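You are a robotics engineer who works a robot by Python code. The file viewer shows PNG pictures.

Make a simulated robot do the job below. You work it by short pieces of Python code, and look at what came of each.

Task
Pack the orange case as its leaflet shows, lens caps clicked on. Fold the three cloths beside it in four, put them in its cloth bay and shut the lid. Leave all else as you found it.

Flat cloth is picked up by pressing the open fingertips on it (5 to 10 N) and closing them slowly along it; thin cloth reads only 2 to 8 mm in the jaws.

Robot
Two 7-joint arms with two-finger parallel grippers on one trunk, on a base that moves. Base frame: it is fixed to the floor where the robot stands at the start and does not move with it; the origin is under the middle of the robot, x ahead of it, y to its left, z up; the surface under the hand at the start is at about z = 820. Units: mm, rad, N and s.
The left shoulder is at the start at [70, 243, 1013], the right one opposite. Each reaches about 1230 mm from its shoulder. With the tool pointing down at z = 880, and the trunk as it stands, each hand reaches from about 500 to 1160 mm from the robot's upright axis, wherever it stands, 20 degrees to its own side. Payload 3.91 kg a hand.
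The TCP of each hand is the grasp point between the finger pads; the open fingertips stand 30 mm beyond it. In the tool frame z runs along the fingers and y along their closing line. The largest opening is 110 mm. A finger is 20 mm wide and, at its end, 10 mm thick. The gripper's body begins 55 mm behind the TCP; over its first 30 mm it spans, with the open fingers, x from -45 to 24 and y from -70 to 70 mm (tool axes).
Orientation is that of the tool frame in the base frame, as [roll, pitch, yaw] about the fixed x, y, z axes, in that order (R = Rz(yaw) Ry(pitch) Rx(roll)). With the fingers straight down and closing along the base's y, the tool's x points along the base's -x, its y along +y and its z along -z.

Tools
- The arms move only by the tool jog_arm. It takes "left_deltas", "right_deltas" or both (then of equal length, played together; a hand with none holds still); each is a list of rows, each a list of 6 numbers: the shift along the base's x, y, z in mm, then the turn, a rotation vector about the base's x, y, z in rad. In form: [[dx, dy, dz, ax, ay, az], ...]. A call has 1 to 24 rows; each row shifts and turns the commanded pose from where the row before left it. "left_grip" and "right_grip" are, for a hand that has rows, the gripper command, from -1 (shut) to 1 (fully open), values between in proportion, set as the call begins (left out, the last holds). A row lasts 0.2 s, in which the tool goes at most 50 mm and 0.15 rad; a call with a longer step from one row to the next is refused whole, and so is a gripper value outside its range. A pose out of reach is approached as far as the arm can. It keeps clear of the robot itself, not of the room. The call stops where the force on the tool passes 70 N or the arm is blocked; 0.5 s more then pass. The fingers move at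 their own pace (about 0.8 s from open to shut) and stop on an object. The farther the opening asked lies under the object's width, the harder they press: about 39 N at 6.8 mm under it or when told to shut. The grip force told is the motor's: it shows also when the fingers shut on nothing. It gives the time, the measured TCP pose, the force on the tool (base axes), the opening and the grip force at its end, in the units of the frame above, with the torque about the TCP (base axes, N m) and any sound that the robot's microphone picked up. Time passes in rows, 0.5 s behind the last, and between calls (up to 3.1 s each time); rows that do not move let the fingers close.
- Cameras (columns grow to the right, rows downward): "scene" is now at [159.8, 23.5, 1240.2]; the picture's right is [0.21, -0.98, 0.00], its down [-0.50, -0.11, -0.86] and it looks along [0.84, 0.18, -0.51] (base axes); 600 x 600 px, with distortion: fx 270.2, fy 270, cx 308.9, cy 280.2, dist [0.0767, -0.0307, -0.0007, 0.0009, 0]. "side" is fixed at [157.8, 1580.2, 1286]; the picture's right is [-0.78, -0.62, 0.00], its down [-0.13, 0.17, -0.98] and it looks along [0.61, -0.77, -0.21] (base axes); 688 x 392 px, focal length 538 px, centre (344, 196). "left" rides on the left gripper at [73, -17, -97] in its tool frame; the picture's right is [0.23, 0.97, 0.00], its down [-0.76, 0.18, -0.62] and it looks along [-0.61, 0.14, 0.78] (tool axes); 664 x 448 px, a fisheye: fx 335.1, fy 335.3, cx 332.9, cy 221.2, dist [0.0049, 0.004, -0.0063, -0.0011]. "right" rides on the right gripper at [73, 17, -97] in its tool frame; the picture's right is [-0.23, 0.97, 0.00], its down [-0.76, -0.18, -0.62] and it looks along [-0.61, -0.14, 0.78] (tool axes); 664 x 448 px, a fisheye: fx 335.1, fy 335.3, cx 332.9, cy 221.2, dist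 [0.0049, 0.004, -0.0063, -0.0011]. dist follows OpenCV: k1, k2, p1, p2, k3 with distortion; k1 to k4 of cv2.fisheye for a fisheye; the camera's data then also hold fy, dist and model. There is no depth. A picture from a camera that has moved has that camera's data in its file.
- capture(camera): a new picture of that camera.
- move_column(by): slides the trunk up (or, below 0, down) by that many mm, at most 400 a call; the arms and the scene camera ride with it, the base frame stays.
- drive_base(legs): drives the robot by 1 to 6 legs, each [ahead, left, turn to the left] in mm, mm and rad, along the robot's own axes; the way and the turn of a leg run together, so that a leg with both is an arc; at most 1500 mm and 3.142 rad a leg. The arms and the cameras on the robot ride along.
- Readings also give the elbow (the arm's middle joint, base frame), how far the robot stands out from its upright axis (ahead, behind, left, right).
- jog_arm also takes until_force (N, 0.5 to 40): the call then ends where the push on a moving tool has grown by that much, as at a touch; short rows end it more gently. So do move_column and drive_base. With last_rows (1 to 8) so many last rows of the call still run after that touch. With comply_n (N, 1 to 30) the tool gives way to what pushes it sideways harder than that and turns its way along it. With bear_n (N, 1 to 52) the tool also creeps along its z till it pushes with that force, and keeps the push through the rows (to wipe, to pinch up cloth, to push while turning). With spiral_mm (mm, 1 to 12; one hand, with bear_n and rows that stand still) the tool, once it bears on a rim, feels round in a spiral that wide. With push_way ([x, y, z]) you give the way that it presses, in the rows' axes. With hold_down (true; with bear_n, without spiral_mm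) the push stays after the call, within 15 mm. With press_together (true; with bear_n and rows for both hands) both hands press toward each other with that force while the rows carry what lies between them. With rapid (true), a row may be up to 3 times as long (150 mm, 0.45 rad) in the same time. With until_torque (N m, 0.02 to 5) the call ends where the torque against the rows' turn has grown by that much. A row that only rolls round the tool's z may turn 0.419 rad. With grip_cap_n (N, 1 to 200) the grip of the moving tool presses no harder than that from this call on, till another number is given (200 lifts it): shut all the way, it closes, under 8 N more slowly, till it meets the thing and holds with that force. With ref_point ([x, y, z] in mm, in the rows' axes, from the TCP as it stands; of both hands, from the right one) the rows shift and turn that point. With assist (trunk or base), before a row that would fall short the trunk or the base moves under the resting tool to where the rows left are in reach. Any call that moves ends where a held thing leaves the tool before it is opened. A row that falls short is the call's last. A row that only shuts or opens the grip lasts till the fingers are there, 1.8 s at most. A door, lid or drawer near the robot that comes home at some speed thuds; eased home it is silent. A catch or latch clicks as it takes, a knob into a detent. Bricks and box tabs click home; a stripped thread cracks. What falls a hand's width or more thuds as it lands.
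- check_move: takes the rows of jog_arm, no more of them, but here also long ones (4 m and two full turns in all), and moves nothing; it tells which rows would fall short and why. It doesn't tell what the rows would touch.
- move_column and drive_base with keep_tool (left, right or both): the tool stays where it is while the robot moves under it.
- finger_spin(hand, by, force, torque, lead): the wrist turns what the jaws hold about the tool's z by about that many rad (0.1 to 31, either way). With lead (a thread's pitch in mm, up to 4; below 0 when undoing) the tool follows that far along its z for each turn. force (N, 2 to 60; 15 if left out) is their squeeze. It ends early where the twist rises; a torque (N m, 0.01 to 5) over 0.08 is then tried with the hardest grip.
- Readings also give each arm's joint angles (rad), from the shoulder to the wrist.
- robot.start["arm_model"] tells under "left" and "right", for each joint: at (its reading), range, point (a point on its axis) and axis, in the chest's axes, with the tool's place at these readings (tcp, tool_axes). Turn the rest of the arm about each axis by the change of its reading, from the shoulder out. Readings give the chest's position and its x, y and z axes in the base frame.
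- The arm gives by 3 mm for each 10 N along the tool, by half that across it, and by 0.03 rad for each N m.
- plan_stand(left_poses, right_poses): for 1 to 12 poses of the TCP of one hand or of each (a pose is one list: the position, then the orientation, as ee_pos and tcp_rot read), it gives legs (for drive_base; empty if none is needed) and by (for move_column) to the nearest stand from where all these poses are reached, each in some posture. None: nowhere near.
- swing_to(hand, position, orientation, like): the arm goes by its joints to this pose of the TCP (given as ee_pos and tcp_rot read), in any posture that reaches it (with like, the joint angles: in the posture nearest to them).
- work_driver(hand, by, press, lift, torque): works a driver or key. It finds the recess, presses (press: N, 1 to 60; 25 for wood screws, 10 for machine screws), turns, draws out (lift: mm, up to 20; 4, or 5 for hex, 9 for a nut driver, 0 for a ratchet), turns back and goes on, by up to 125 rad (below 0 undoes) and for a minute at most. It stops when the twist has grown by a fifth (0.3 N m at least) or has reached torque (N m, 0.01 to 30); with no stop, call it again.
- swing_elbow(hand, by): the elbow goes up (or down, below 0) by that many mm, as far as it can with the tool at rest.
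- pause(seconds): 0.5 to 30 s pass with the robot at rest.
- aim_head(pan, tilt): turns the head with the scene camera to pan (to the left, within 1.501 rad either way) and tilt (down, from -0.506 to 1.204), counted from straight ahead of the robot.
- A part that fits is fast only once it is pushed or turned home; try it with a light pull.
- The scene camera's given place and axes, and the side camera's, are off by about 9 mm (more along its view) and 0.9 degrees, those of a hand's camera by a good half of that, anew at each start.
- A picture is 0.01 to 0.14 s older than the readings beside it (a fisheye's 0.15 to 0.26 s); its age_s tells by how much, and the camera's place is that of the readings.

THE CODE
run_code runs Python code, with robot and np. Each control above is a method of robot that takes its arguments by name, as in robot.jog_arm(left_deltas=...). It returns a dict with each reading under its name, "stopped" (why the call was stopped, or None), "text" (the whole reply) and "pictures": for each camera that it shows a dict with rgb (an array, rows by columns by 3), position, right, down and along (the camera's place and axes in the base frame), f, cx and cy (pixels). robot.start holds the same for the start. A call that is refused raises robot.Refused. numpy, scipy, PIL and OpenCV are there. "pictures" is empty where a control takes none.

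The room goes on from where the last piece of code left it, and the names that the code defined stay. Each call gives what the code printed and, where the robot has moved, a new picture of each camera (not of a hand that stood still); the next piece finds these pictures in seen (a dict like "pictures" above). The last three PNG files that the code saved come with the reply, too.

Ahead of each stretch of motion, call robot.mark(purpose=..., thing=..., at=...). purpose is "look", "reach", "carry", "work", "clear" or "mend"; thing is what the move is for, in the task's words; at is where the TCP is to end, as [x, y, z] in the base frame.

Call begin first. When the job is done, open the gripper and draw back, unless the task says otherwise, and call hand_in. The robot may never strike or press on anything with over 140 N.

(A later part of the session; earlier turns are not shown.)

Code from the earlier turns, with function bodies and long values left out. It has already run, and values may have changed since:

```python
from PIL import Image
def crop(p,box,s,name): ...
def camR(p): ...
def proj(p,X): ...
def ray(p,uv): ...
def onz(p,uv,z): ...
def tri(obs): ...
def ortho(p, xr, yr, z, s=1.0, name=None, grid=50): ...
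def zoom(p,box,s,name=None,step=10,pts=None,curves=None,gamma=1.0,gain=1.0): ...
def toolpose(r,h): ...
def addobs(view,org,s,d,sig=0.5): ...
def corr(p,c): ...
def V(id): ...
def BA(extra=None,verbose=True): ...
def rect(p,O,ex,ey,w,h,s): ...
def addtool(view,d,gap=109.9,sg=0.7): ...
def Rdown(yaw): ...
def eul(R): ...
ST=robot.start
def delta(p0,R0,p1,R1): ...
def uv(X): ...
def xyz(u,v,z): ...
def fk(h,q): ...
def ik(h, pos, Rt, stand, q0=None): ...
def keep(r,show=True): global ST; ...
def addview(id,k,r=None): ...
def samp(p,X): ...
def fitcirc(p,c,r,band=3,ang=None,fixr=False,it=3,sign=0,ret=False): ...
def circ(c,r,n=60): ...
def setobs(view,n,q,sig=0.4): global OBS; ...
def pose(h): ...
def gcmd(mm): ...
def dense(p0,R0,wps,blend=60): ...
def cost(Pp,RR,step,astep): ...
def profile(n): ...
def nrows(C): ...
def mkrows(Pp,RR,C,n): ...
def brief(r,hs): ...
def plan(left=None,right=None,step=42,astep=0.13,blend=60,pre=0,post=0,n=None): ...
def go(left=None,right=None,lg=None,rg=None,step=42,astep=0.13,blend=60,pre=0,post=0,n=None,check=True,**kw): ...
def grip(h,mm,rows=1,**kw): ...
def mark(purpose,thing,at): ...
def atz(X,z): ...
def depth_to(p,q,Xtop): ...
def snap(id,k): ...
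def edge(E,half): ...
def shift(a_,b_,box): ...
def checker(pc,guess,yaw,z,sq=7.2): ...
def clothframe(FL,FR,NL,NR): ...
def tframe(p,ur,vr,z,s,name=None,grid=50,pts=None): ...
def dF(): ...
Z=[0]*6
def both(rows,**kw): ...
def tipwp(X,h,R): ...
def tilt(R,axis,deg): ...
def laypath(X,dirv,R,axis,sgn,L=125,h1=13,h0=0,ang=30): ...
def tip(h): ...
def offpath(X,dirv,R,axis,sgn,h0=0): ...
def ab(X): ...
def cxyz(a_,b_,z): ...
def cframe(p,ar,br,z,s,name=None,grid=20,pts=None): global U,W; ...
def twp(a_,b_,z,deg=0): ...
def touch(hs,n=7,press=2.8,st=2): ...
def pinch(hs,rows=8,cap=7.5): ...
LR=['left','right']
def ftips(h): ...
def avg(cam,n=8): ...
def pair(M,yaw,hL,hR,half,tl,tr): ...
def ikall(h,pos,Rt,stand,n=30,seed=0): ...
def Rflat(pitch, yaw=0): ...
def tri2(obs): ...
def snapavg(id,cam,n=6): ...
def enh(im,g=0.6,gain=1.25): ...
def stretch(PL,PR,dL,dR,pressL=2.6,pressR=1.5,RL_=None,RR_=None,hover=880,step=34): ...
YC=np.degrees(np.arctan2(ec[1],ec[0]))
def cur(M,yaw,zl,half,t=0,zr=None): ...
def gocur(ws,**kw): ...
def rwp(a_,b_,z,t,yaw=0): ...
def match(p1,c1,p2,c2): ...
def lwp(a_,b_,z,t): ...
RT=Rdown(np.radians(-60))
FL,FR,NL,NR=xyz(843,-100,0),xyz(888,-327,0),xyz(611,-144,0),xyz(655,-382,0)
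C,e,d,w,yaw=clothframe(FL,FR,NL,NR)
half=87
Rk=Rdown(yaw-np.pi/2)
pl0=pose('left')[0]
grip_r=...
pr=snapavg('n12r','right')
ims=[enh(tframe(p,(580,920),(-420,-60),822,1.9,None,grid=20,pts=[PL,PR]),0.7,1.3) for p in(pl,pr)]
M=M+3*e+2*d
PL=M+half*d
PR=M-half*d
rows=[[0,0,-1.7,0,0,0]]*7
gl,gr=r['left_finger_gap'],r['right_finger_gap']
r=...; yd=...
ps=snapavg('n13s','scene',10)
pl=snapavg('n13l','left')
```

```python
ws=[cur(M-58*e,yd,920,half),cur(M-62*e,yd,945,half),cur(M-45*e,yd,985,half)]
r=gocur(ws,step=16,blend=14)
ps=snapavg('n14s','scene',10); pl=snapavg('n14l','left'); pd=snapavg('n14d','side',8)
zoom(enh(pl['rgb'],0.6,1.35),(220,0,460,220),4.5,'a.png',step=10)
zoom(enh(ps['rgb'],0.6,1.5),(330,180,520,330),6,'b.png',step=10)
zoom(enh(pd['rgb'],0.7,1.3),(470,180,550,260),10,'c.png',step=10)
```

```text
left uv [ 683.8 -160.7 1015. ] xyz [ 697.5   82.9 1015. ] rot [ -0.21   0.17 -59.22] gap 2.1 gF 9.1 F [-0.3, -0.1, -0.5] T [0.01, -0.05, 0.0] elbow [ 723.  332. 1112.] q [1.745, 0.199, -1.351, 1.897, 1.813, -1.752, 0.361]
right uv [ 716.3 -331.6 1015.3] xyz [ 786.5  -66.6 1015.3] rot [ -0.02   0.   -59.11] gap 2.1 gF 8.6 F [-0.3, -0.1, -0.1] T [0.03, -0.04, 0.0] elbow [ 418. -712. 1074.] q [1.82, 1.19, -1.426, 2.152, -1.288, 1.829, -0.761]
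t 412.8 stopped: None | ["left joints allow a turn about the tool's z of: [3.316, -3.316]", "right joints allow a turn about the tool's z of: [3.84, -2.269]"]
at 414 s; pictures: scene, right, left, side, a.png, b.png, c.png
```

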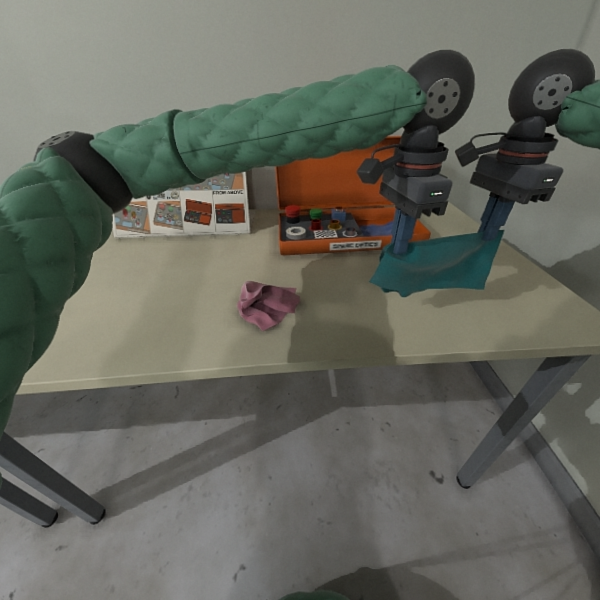

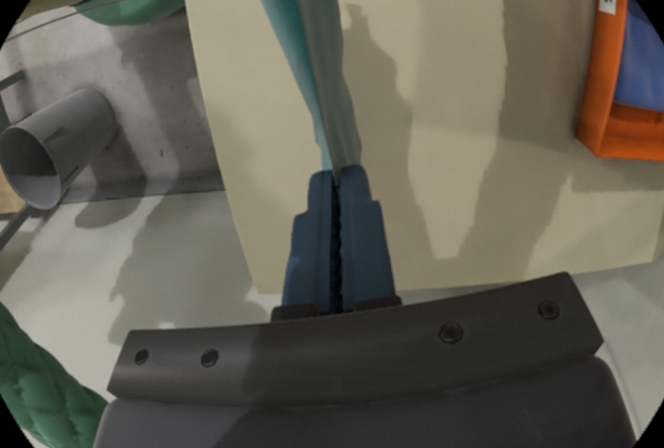

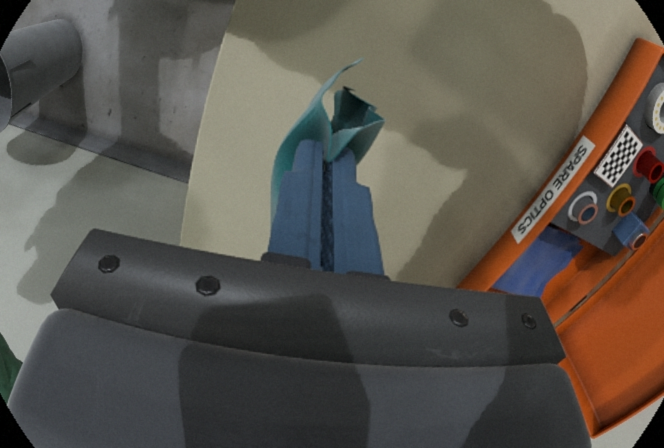

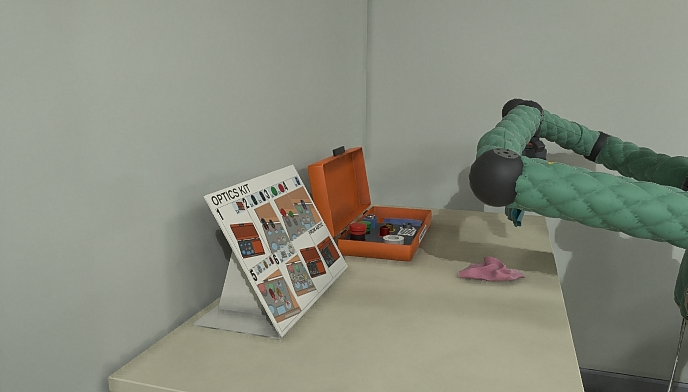

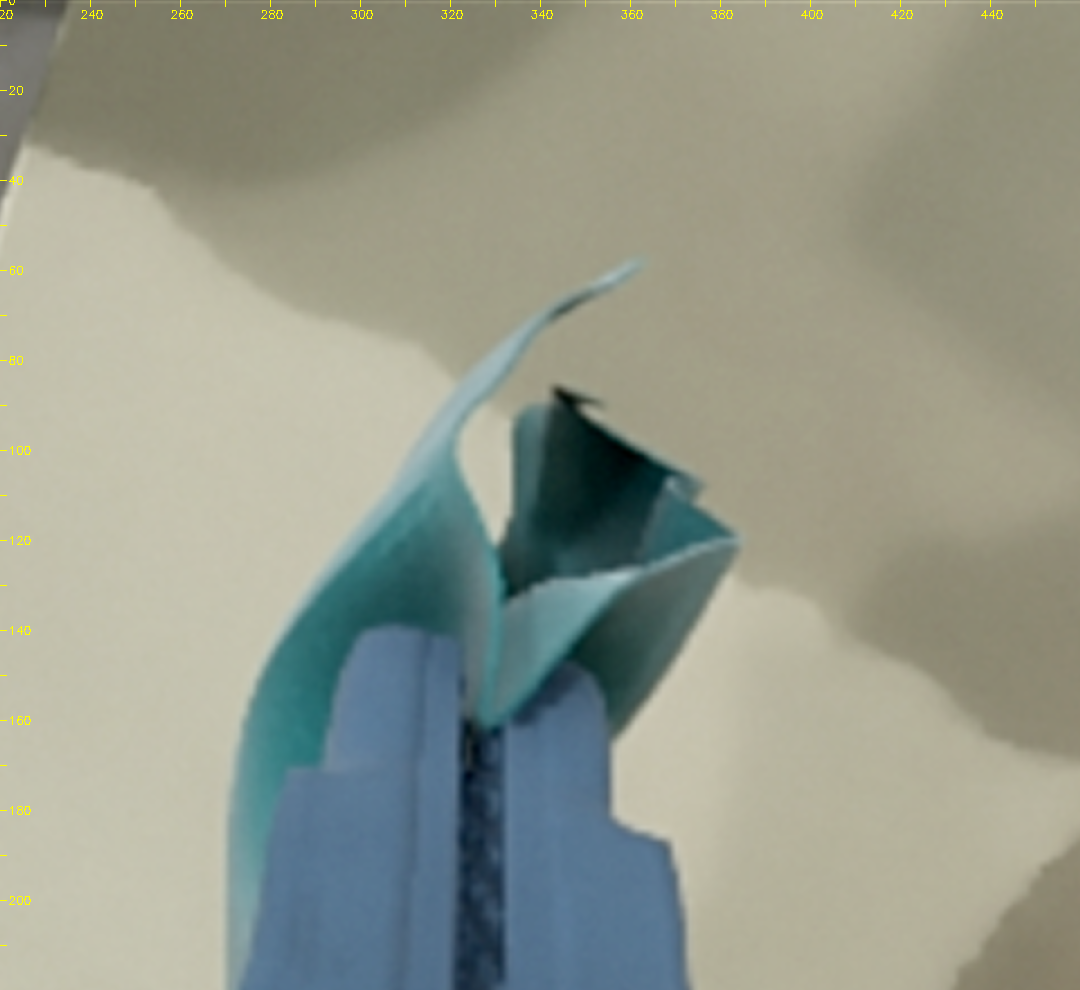

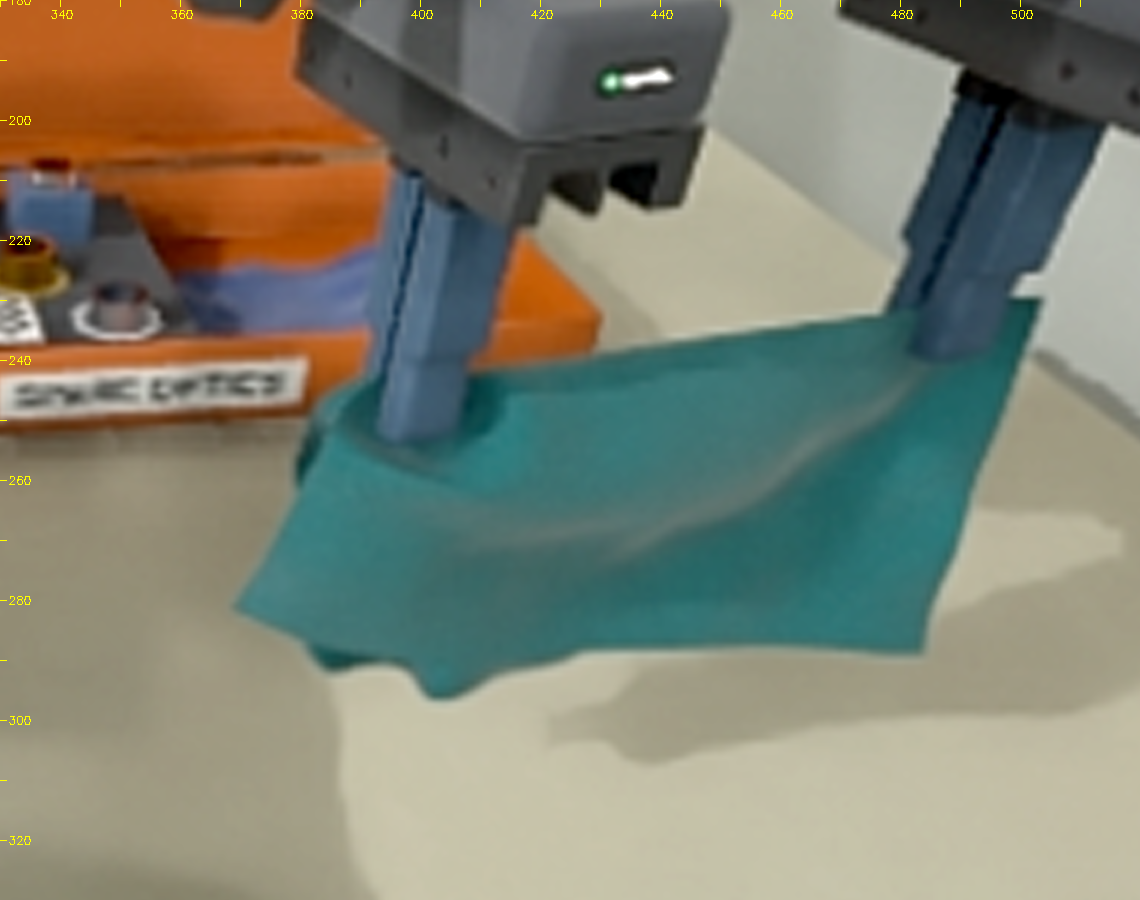

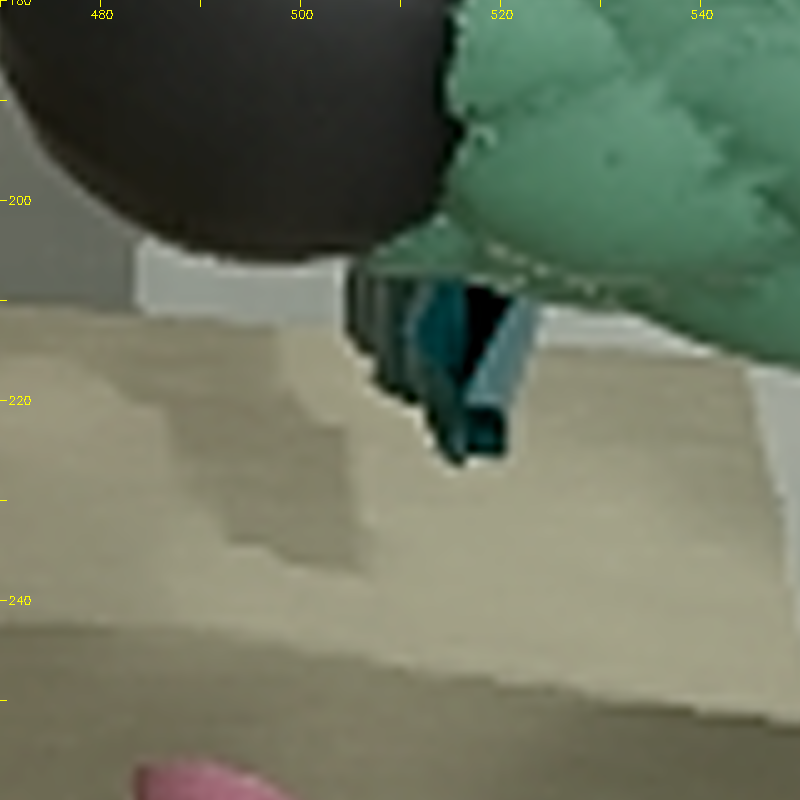

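```python
BC=-342
print(ab(M-45*e))
ws=[cur(cxyz(800,-300,0),27,1010,half,6),cur(cxyz(950,-338,0),YC,1024,half,18),cur(cxyz(1100,BC,0),YC,1016,half,25),cur(cxyz(1150,BC,0),YC,996,half,25)]
mark('carry','teal cloth',ws[-1][0][0])
r=gocur(ws,step=30,blend=50)
ps=snapavg('n15s','scene',10); pl=snapavg('n15l','left'); pr=snapavg('n15r','right')
zoom(enh(pl['rgb'],0.6,1.35),(120,0,560,300),2.6,'a.png',step=10)
zoom(enh(ps['rgb'],0.6,1.5),(330,140,470,260),8,'b.png',step=10)
```

```text
[ 691.28 -271.01    0.  ]
left uv [1146.1 -213.1 1022.5] xyz [1149.9  191.7 1022.5] rot [ 25.19   0.23 -68.1 ] gap 2.1 gF 8.5 F [-1.2, 0.3, 0.0] T [-0.04, -0.14, -0.04] elbow [ 713.  149. 1123.] q [1.782, -0.14, -1.532, 0.733, 1.347, -1.454, -0.653]
right uv [1152.1 -386.9 1022.7] xyz [1214.9   30.5 1022.7] rot [ 25.19  -0.23 -67.87] gap 2.1 gF 8.4 F [0.0, 0.2, 0.3] T [-0.02, 0.04, -0.01] elbow [ 607. -564. 1085.] q [1.74, 0.749, -1.468, 1.201, -1.721, 1.407, -1.159]
t 417.7 stopped: None | ["left joints allow a turn about the tool's z of: [2.269, -3.665]", "right joints allow a turn about the tool's z of: [4.189, -1.745]"]
at 419 s; pictures: scene, right, left, side, a.png, b.png
```

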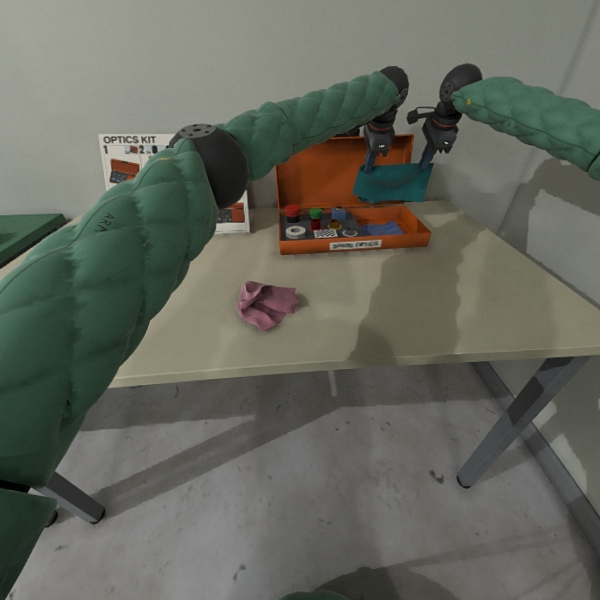

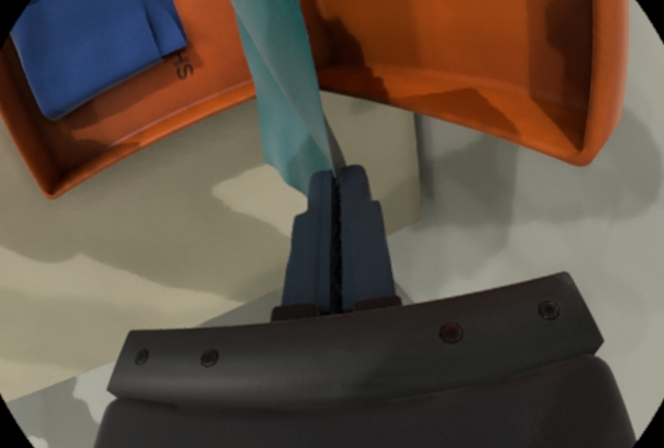

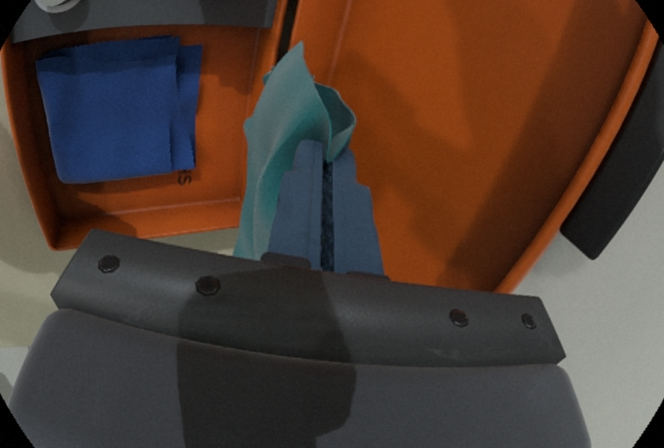

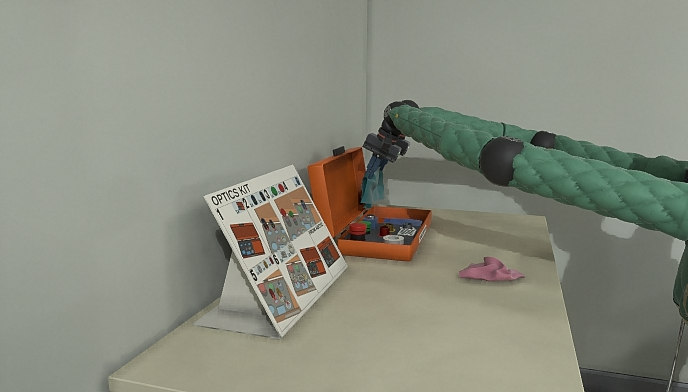

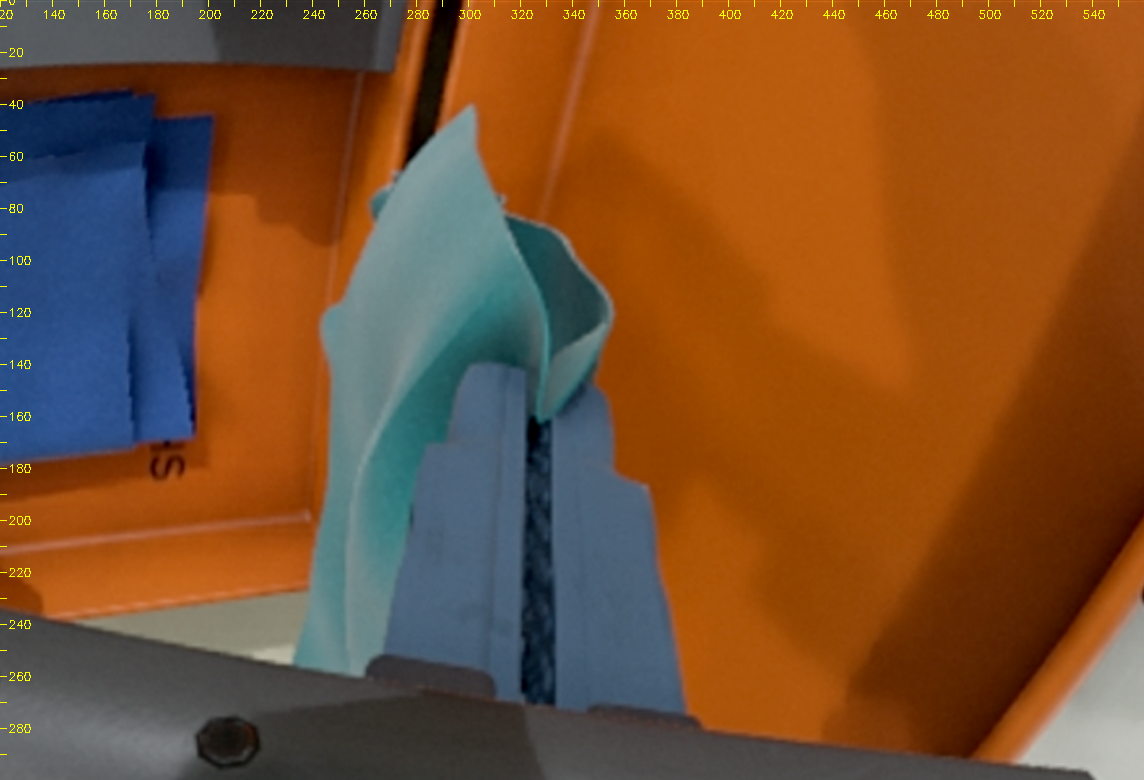

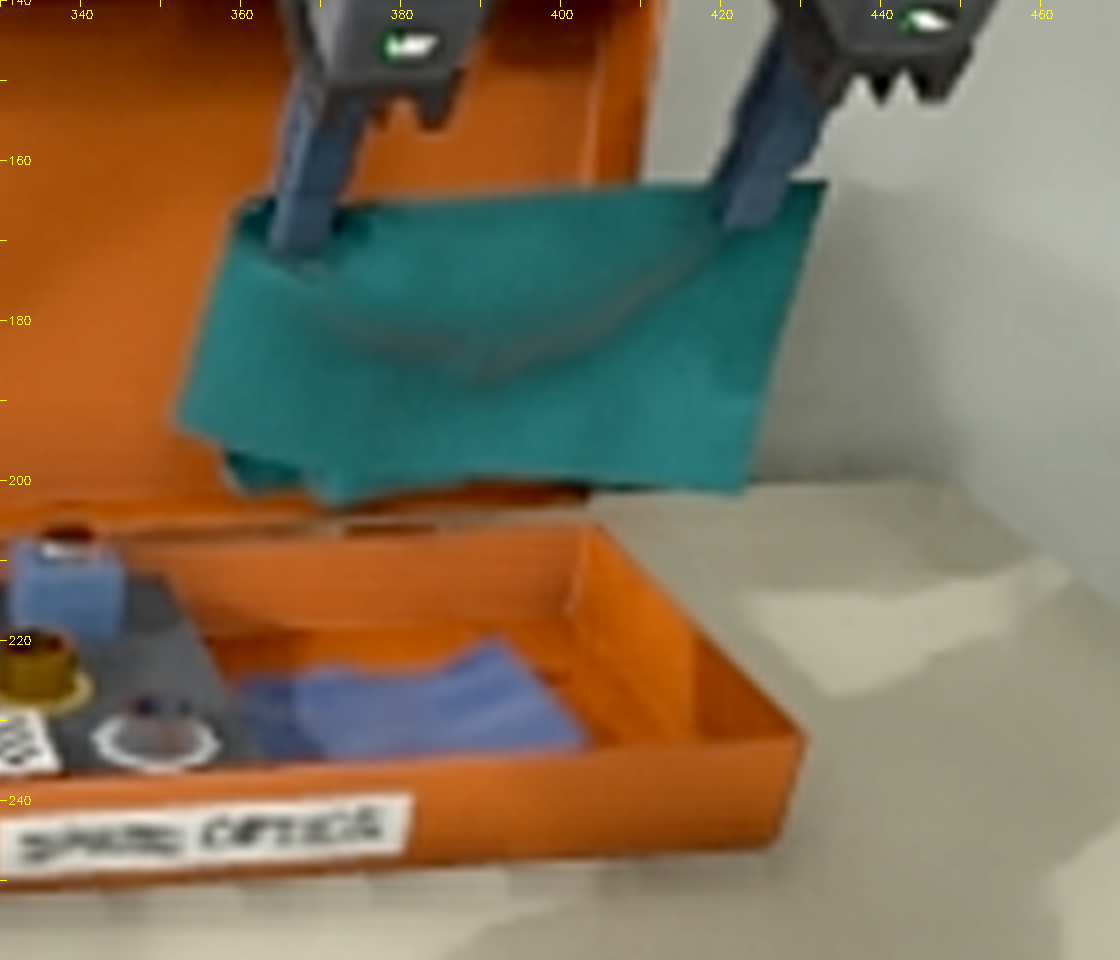

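```python
for nm,o in [('lobe',[(pl,(244,123)),(ps,(372,203.5))]),('NLcorner',[(pl,(301,40)),(ps,(351.5,193.5))]),('FL?',[(pl,(263,78)),(ps,(360,201.5))]),('NR',[(pr,(267,163)),(ps,(423,201.5))])]:
    X,er=tri2(o); print(nm,ab(X).round(1),er)
print(ab(tip('left')),ab(tip('right')))
pd=snapavg('n15d','side',10)
zoom(enh(pd['rgb'],0.7,1.3),(340,150,420,230),11,'c.png',step=10)
zoom(enh(pr['rgb'],0.6,1.35),(200,0,400,220),4,'a.png',step=10)
```

```text
lobe [1141.7 -284.6  886.1] [1.1, 1.1]
NLcorner [1161.5 -216.2  915.8] [0.0, 0.0]
FL? [1149.7 -246.8  892.1] [2.3, 2.3]
NR [1136.3 -455.2  884.7] [1.2, 1.2]
[1150.3  -254.94  995.35] [1149.88 -428.92  995.55]
at 419 s; pictures: c.png, a.png
```

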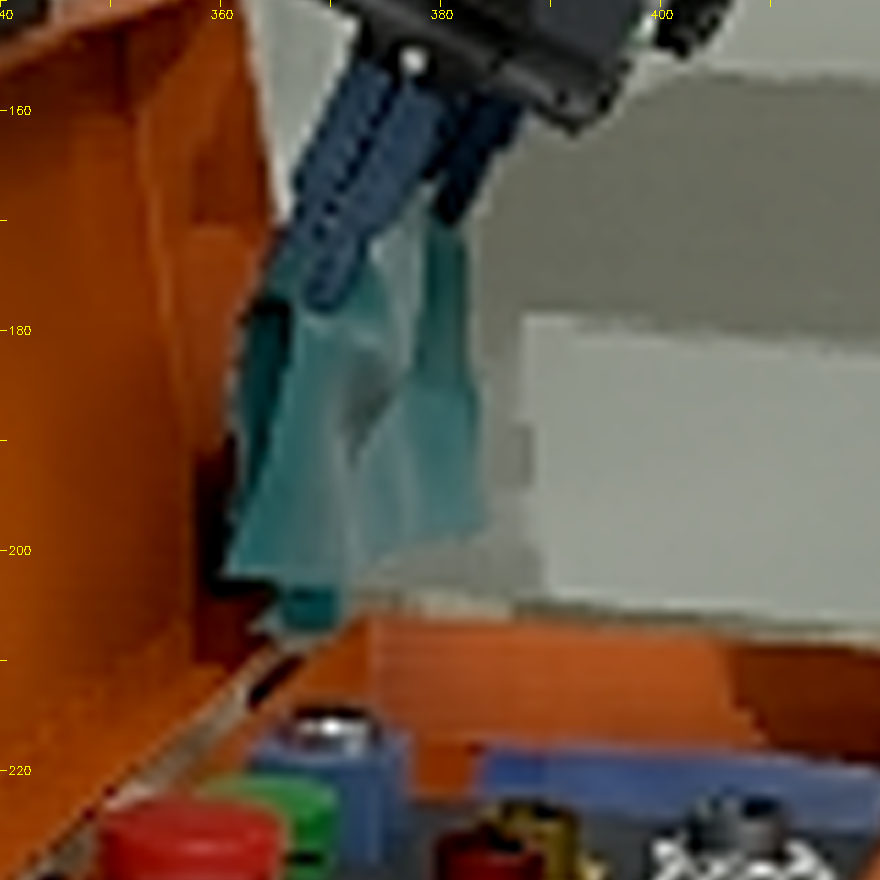

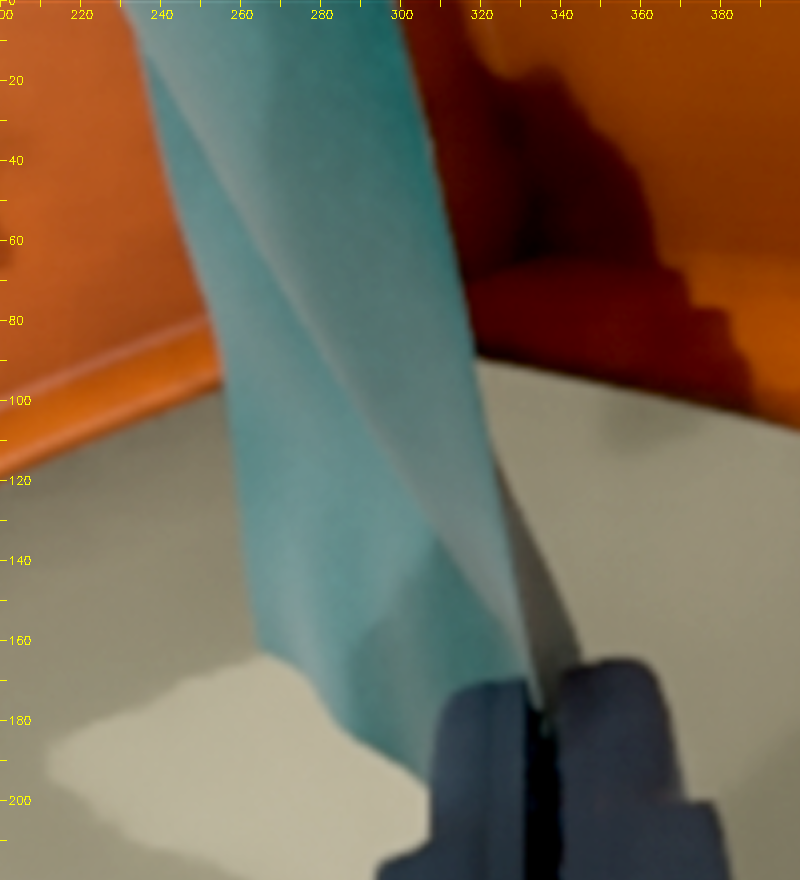

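```python
BC=-347
ws=[cur(cxyz(1151,BC,0),YC,975,half-0.5,25,990),cur(cxyz(1146,BC,0),YC,950,half-1,25,972),cur(cxyz(1133,BC,0),YC,936,half-1,25,958),cur(cxyz(1098,BC,0),YC,914,half-0.5,26,932),cur(cxyz(1055,BC,0),YC,886,half,28,900),cur(cxyz(1006,BC,0),YC,864,half,30,877)]
mark('carry','teal cloth',ws[-1][0][0])
r=gocur(ws,step=15,blend=12)
ps=snapavg('n16s','scene',10); pl=snapavg('n16l','left'); pr=snapavg('n16r','right')
ims=[enh(cframe(p,(950,1180),(-490,-200),845,2.3,None,grid=20),0.65,1.3) for p in(pl,pr)]
Image.fromarray(np.hstack(ims)).save('a.png')
zoom(enh(ps['rgb'],0.6,1.5),(340,170,470,260),9,'b.png',step=10)
```

```text
left uv [1000.2 -222.7  890.5] xyz [1016.1  132.8  890.5] rot [ 29.83  -0.17 -67.99] gap 2.1 gF 8.7 F [-1.0, 0.3, -0.3] T [-0.03, -0.12, -0.04] elbow [ 733.  253. 1081.] q [1.707, 0.054, -1.649, 1.374, 1.197, -1.415, -0.166]
right uv [1006.8 -397.4  902.9] xyz [1082.   -29.1  902.9] rot [ 29.71   0.4  -68.1 ] gap 2.1 gF 8.5 F [0.4, -0.3, 0.4] T [0.05, 0.08, 0.03] elbow [ 489. -676. 1026.] q [1.611, 1.058, -1.497, 1.73, -1.854, 1.25, -0.897]
t 422.8 stopped: None | ["left joints allow a turn about the tool's z of: [2.793, -3.84]", "right joints allow a turn about the tool's z of: [4.014, -2.094]"]
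at 423 s; pictures: scene, right, left, side, a.png, b.png
```

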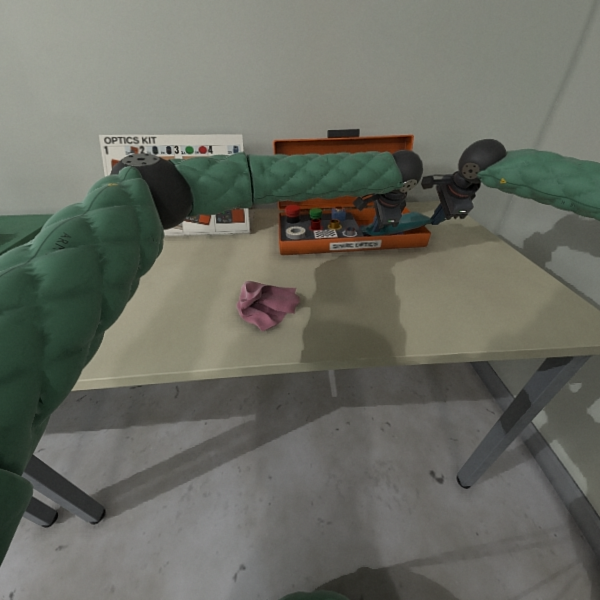

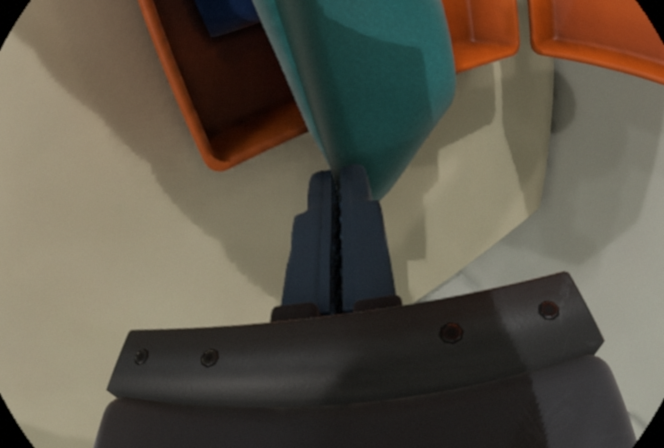

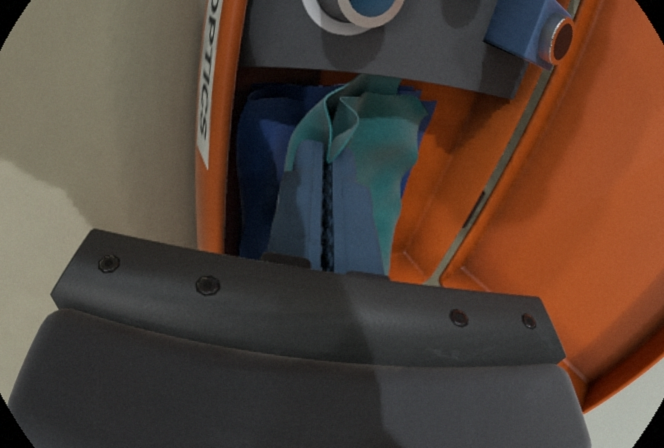

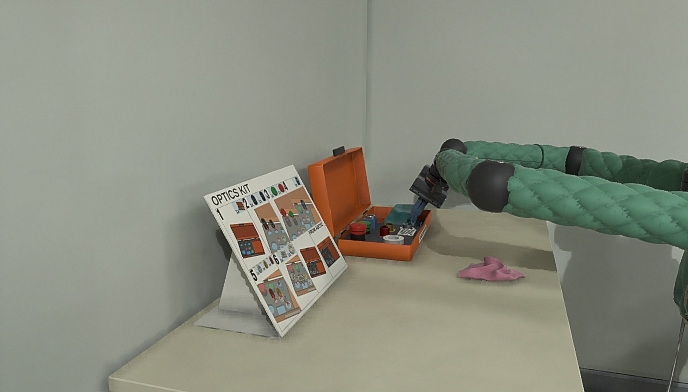

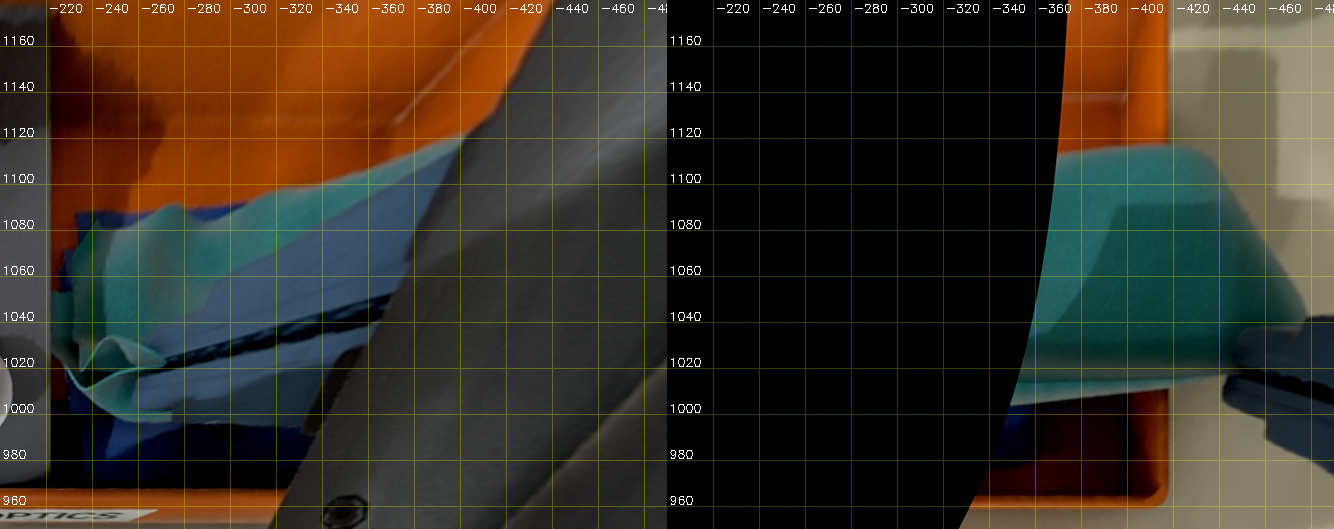

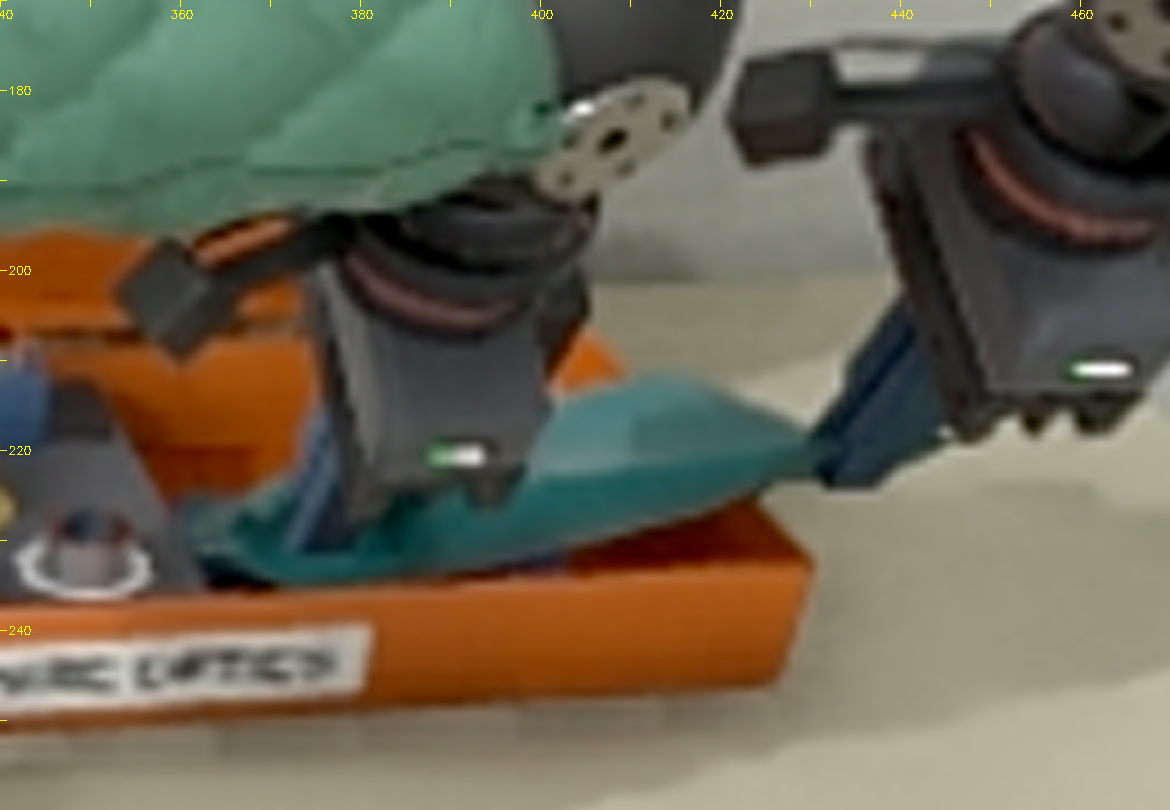

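```python
pl=snapavg('n16l','left',12)
zoom(enh(pl['rgb'],0.55,1.45),(230,50,470,280),4.8,'a.png',step=10)
print(ab(pl['position']))
pd=snapavg('n16d','side',10)
zoom(enh(pd['rgb'],0.7,1.3),(370,185,445,240),13,'c.png',step=10)
```

```text
[ 928.97 -186.56  969.02]
at 423 s; pictures: a.png, c.png
```

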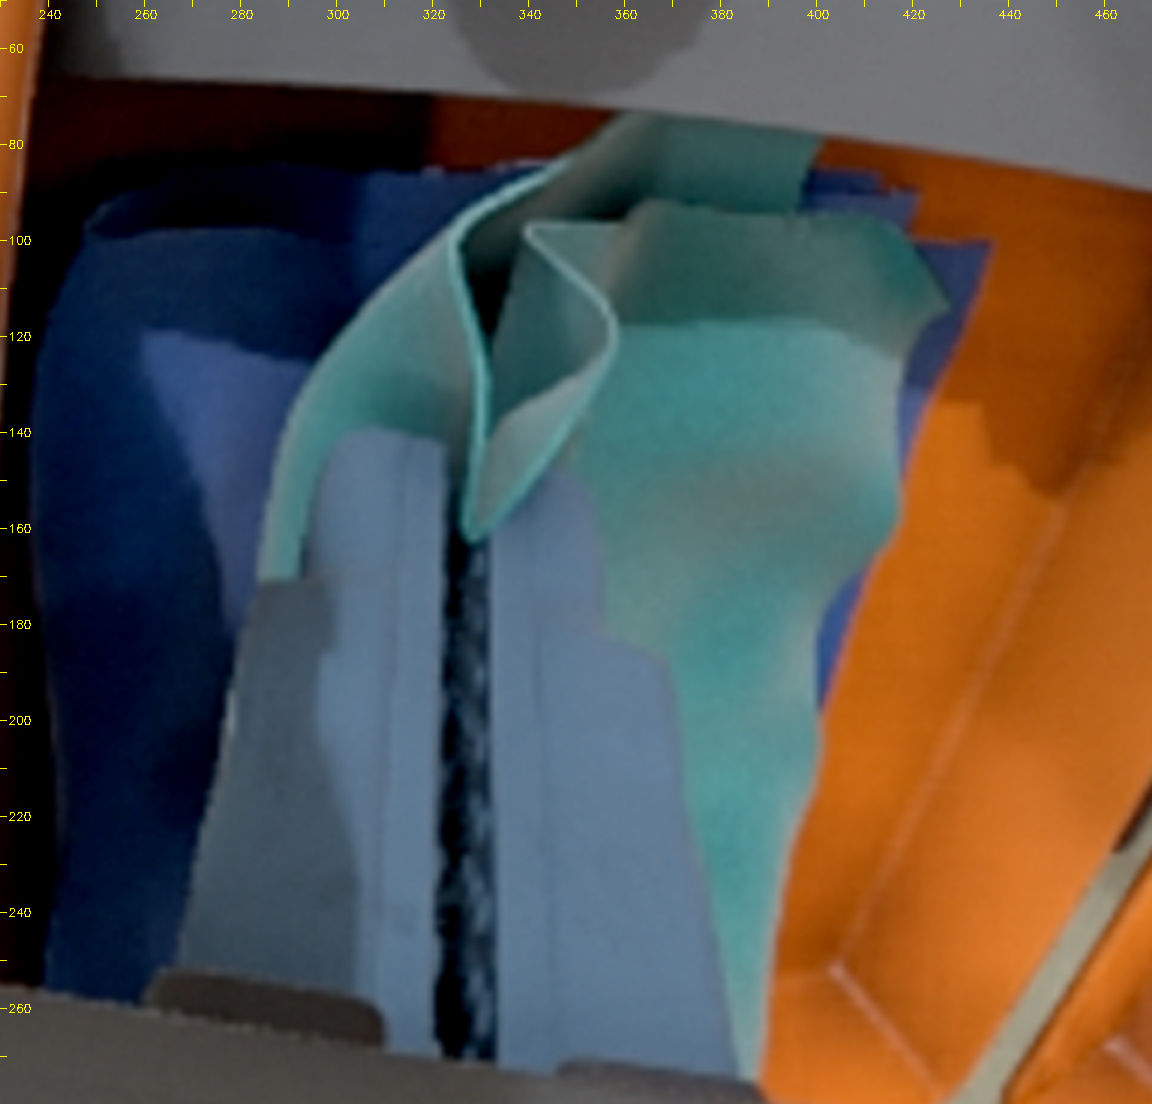

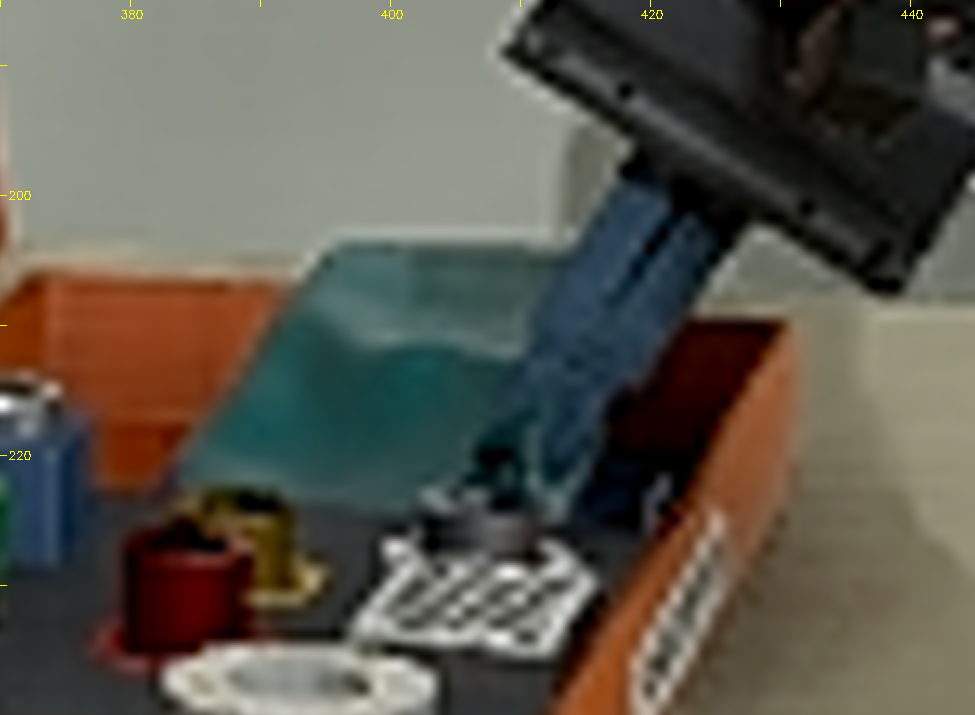

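```python
for nm,q,z in [('low hem a',(400,79),836),('low hem b',(397,93),836),('low side',(361,74),838),('up corner',(426,114),840),('up c2',(411,96),840),('up hem',(417,155),845),('up hem2',(400,200),842),('blue far corner',(436,101),830),('blue tube',(240,200),835),('belly',(285,165),850),('up side',(340,97),842),('up side2',(365,92),842)]:
    print(nm,ab(onz(pl,np.array([q],float),z)).round(1))
pr=snapavg('n16r','right',10)
zoom(enh(pr['rgb'],0.6,1.35),(220,0,480,220),4.4,'a.png',step=10)
for q in [(441,2),(450,50),(455,90),(448,112),(410,165),(380,198)]:
    print(q,[ab(onz(pr,np.array([q],float),z)).round(1) for z in (855,867)])
print(ab(pr['position']))
```

```text
low hem a [1061.8 -225.2  836. ]
low hem b [1063.1 -233.8  836. ]
low side [1032.9 -224.5  838. ]
up corner [1089.2 -244.2  840. ]
up c2 [1070.6 -233.3  840. ]
up hem [1089.8 -271.4  845. ]
up hem2 [1095.8 -311.8  842. ]
blue far corner [1106.5 -238.5  830. ]
blue tube [ 979.1 -296.9  835. ]
belly [ 994.4 -267.5  850. ]
up side [1021.2 -236.1  842. ]
up side2 [1035.3 -232.7  842. ]
(441, 2) [array([1102.5, -369.9,  855. ]), array([1090. , -368.8,  867. ])]
(450, 50) [array([1104.3, -398.7,  855. ]), array([1091.7, -395.1,  867. ])]
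(455, 90) [array([1105.1, -424. ,  855. ]), array([1092.4, -418.2,  867. ])]
(448, 112) [array([1097.2, -436.1,  855. ]), array([1085.2, -429.2,  867. ])]
(410, 165) [array([1062.6, -458.3,  855. ]), array([1053.6, -449.5,  867. ])]
(380, 198) [array([1038.2, -469.2,  855. ]), array([1031.3, -459.5,  867. ])]
[ 959.01 -357.46  993.23]
at 423 s; pictures: a.png
```

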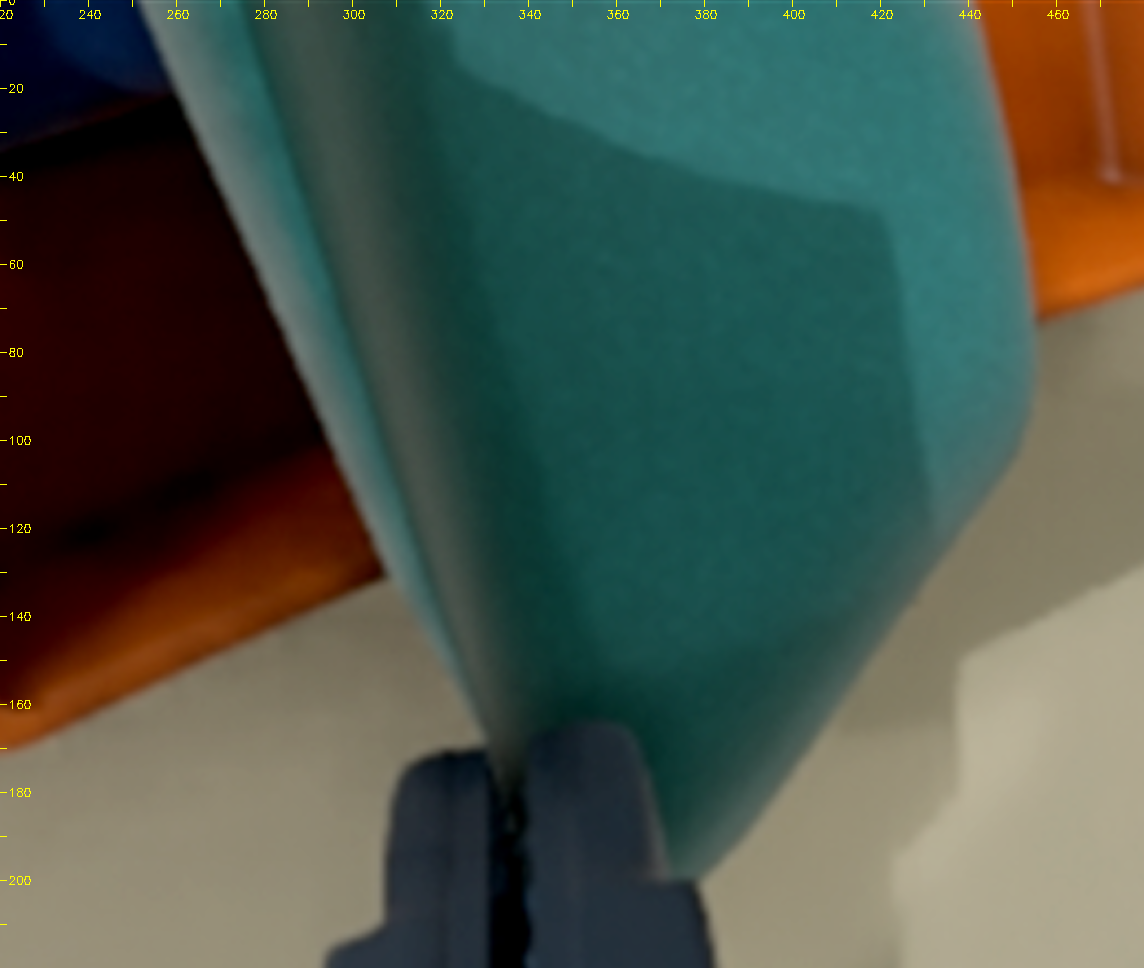

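```python
print([l for l in ST['text'].split('\n') if l.startswith(('stands','robot x','trunk','chest'))])
for t in (0,-8,-12):
    for a_ in (1075,1090):
        ws=[cur(cxyz(a_,BC,0),YC,846,half,t,876)]
        A=plan([w[0] for w in ws],[w[1] for w in ws],step=100,astep=0.3)
        print(t,a_,robot.check_move(**A)['text'][:420])
```

```text
['trunk travel left (down, up): [-456.0, 484.0]', 'robot x, y, heading: [113.4, 60.6, 0.344]', 'stands out: [910.0, 270.0, 320.0, 790.0]', 'chest position: [121.5, 61.3, 1010.2]', 'chest axes: [[0.941, 0.3382, -0.0106], [-0.3382, 0.9411, 0.0045], [0.0115, -0.0007, 0.9999]]']
0 1075 every row is in reach
0 1090 every row is in reach
-8 1075 every row is in reach
-8 1090 left hand would fall short: row 4 (row 4: joint 2 at its end (1 is at the shoulder); short by 4.0 mm and 0.017 rad; no clear posture reaches the last pose from here; it does with the base 100.0 mm ahead and 0.0 to the left; it does with the tool turned by [0.192, -0.489, 0.0] rad about the base axes; with assist the robot looks for a place from which the rows are in reach)
-12 1075 left hand would fall short: row 4 (row 4: joint 2 at its end (1 is at the shoulder); short by 4.0 mm and 0.035 rad; no clear posture reaches the last pose from here; it does with the base 100.0 mm ahead and 0.0 to the left; it does with the tool turned by [0.192, -0.489, 0.0] rad about the base axes; with assist the robot looks for a place from which the rows are in reach)
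-12 1090 left hand would fall short: row 4 (row 4: joint 2 at its end (1 is at the shoulder); short by 11.0 mm and 0.07 rad; no clear posture reaches the last pose from here; it does with the base 71.0 mm ahead and -71.0 to the left; it does with the tool turned by [-0.192, -0.471, 0.07] rad about the base axes; with assist the robot looks for a place from which the rows are in reach)
at 423 s; pictures: scene, side
```

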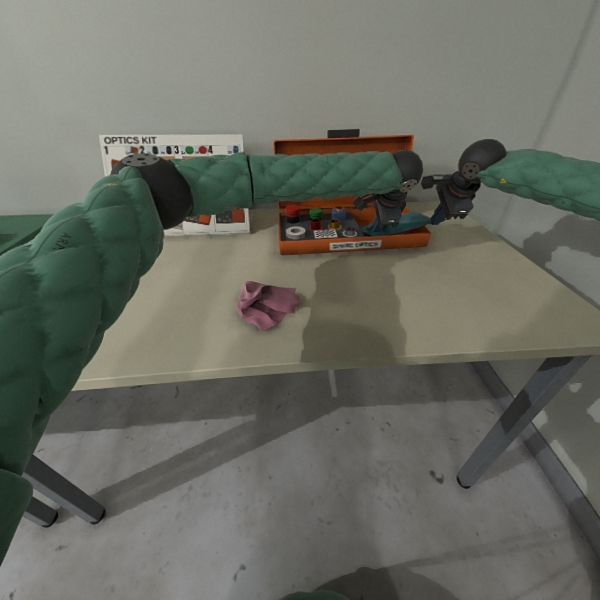

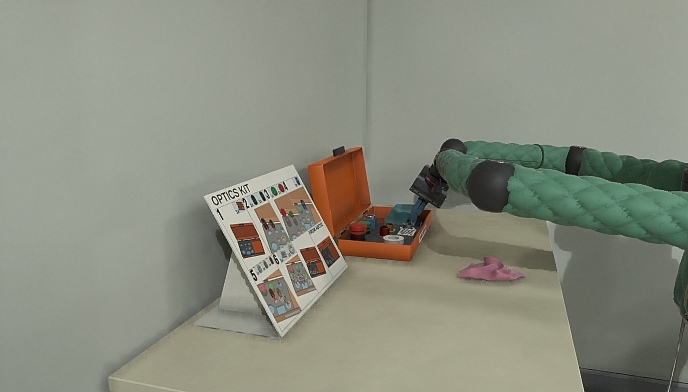

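```python
def cur2(a_,zl,zr,tl,tr,bc=None,hf=None):
    bc=BC if bc is None else bc; hf=half if hf is None else hf
    return lwp(a_,bc+hf,zl,tl),lwp(a_,bc-hf,zr,tr)
for a_,tl in((1083,-7),(1086,-5)):
    w=cur2(a_,846,876,tl,-14); print(a_,tl,robot.check_move(**plan([w[0]],[w[1]],step=100,astep=0.3))['text'][:120])
ws=[cur2(1022,900,912,24,24),cur2(1036,958,970,16,16),cur2(1005,1000,1004,8,8),cur2(925,998,1000,0,0),cur2(905,962,966,-4,-6)]
mark('mend','teal cloth',ws[-1][0][0])
r=gocur(ws,step=24,blend=35)
ps=snapavg('n17s','scene',10); pl=snapavg('n17l','left'); pr=snapavg('n17r','right')
zoom(enh(pl['rgb'],0.6,1.35),(120,0,560,300),2.6,'a.png',step=10)
zoom(enh(ps['rgb'],0.6,1.5),(340,170,490,280),8,'b.png',step=10)
```

```text
1083 -7 every row is in reach
1086 -5 every row is in reach
left uv [ 915.6 -227.3  991.5] xyz [938.1  99.5 991.5] rot [ -3.82  -0.11 -67.81] gap 2.1 gF 9.2 F [-0.4, 0.1, 0.4] T [0.0, -0.05, 0.0] elbow [ 730.  233. 1095.] q [1.717, 0.019, -1.424, 1.255, 1.721, -1.766, -0.262]
right uv [ 923.3 -400.1  996.1] xyz [1004.5  -60.2  996.1] rot [ -5.71  -0.4  -67.81] gap 2.1 gF 8.6 F [0.0, 0.1, -0.3] T [-0.01, 0.0, 0.0] elbow [ 517. -651. 1076.] q [1.759, 0.979, -1.489, 1.602, -1.414, 1.885, -0.96]
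t 425.9 stopped: None | ["left joints allow a turn about the tool's z of: [2.618, -3.316]", "right joints allow a turn about the tool's z of: [4.014, -1.92]"]
at 426 s; pictures: scene, right, left, side, a.png, b.png
```

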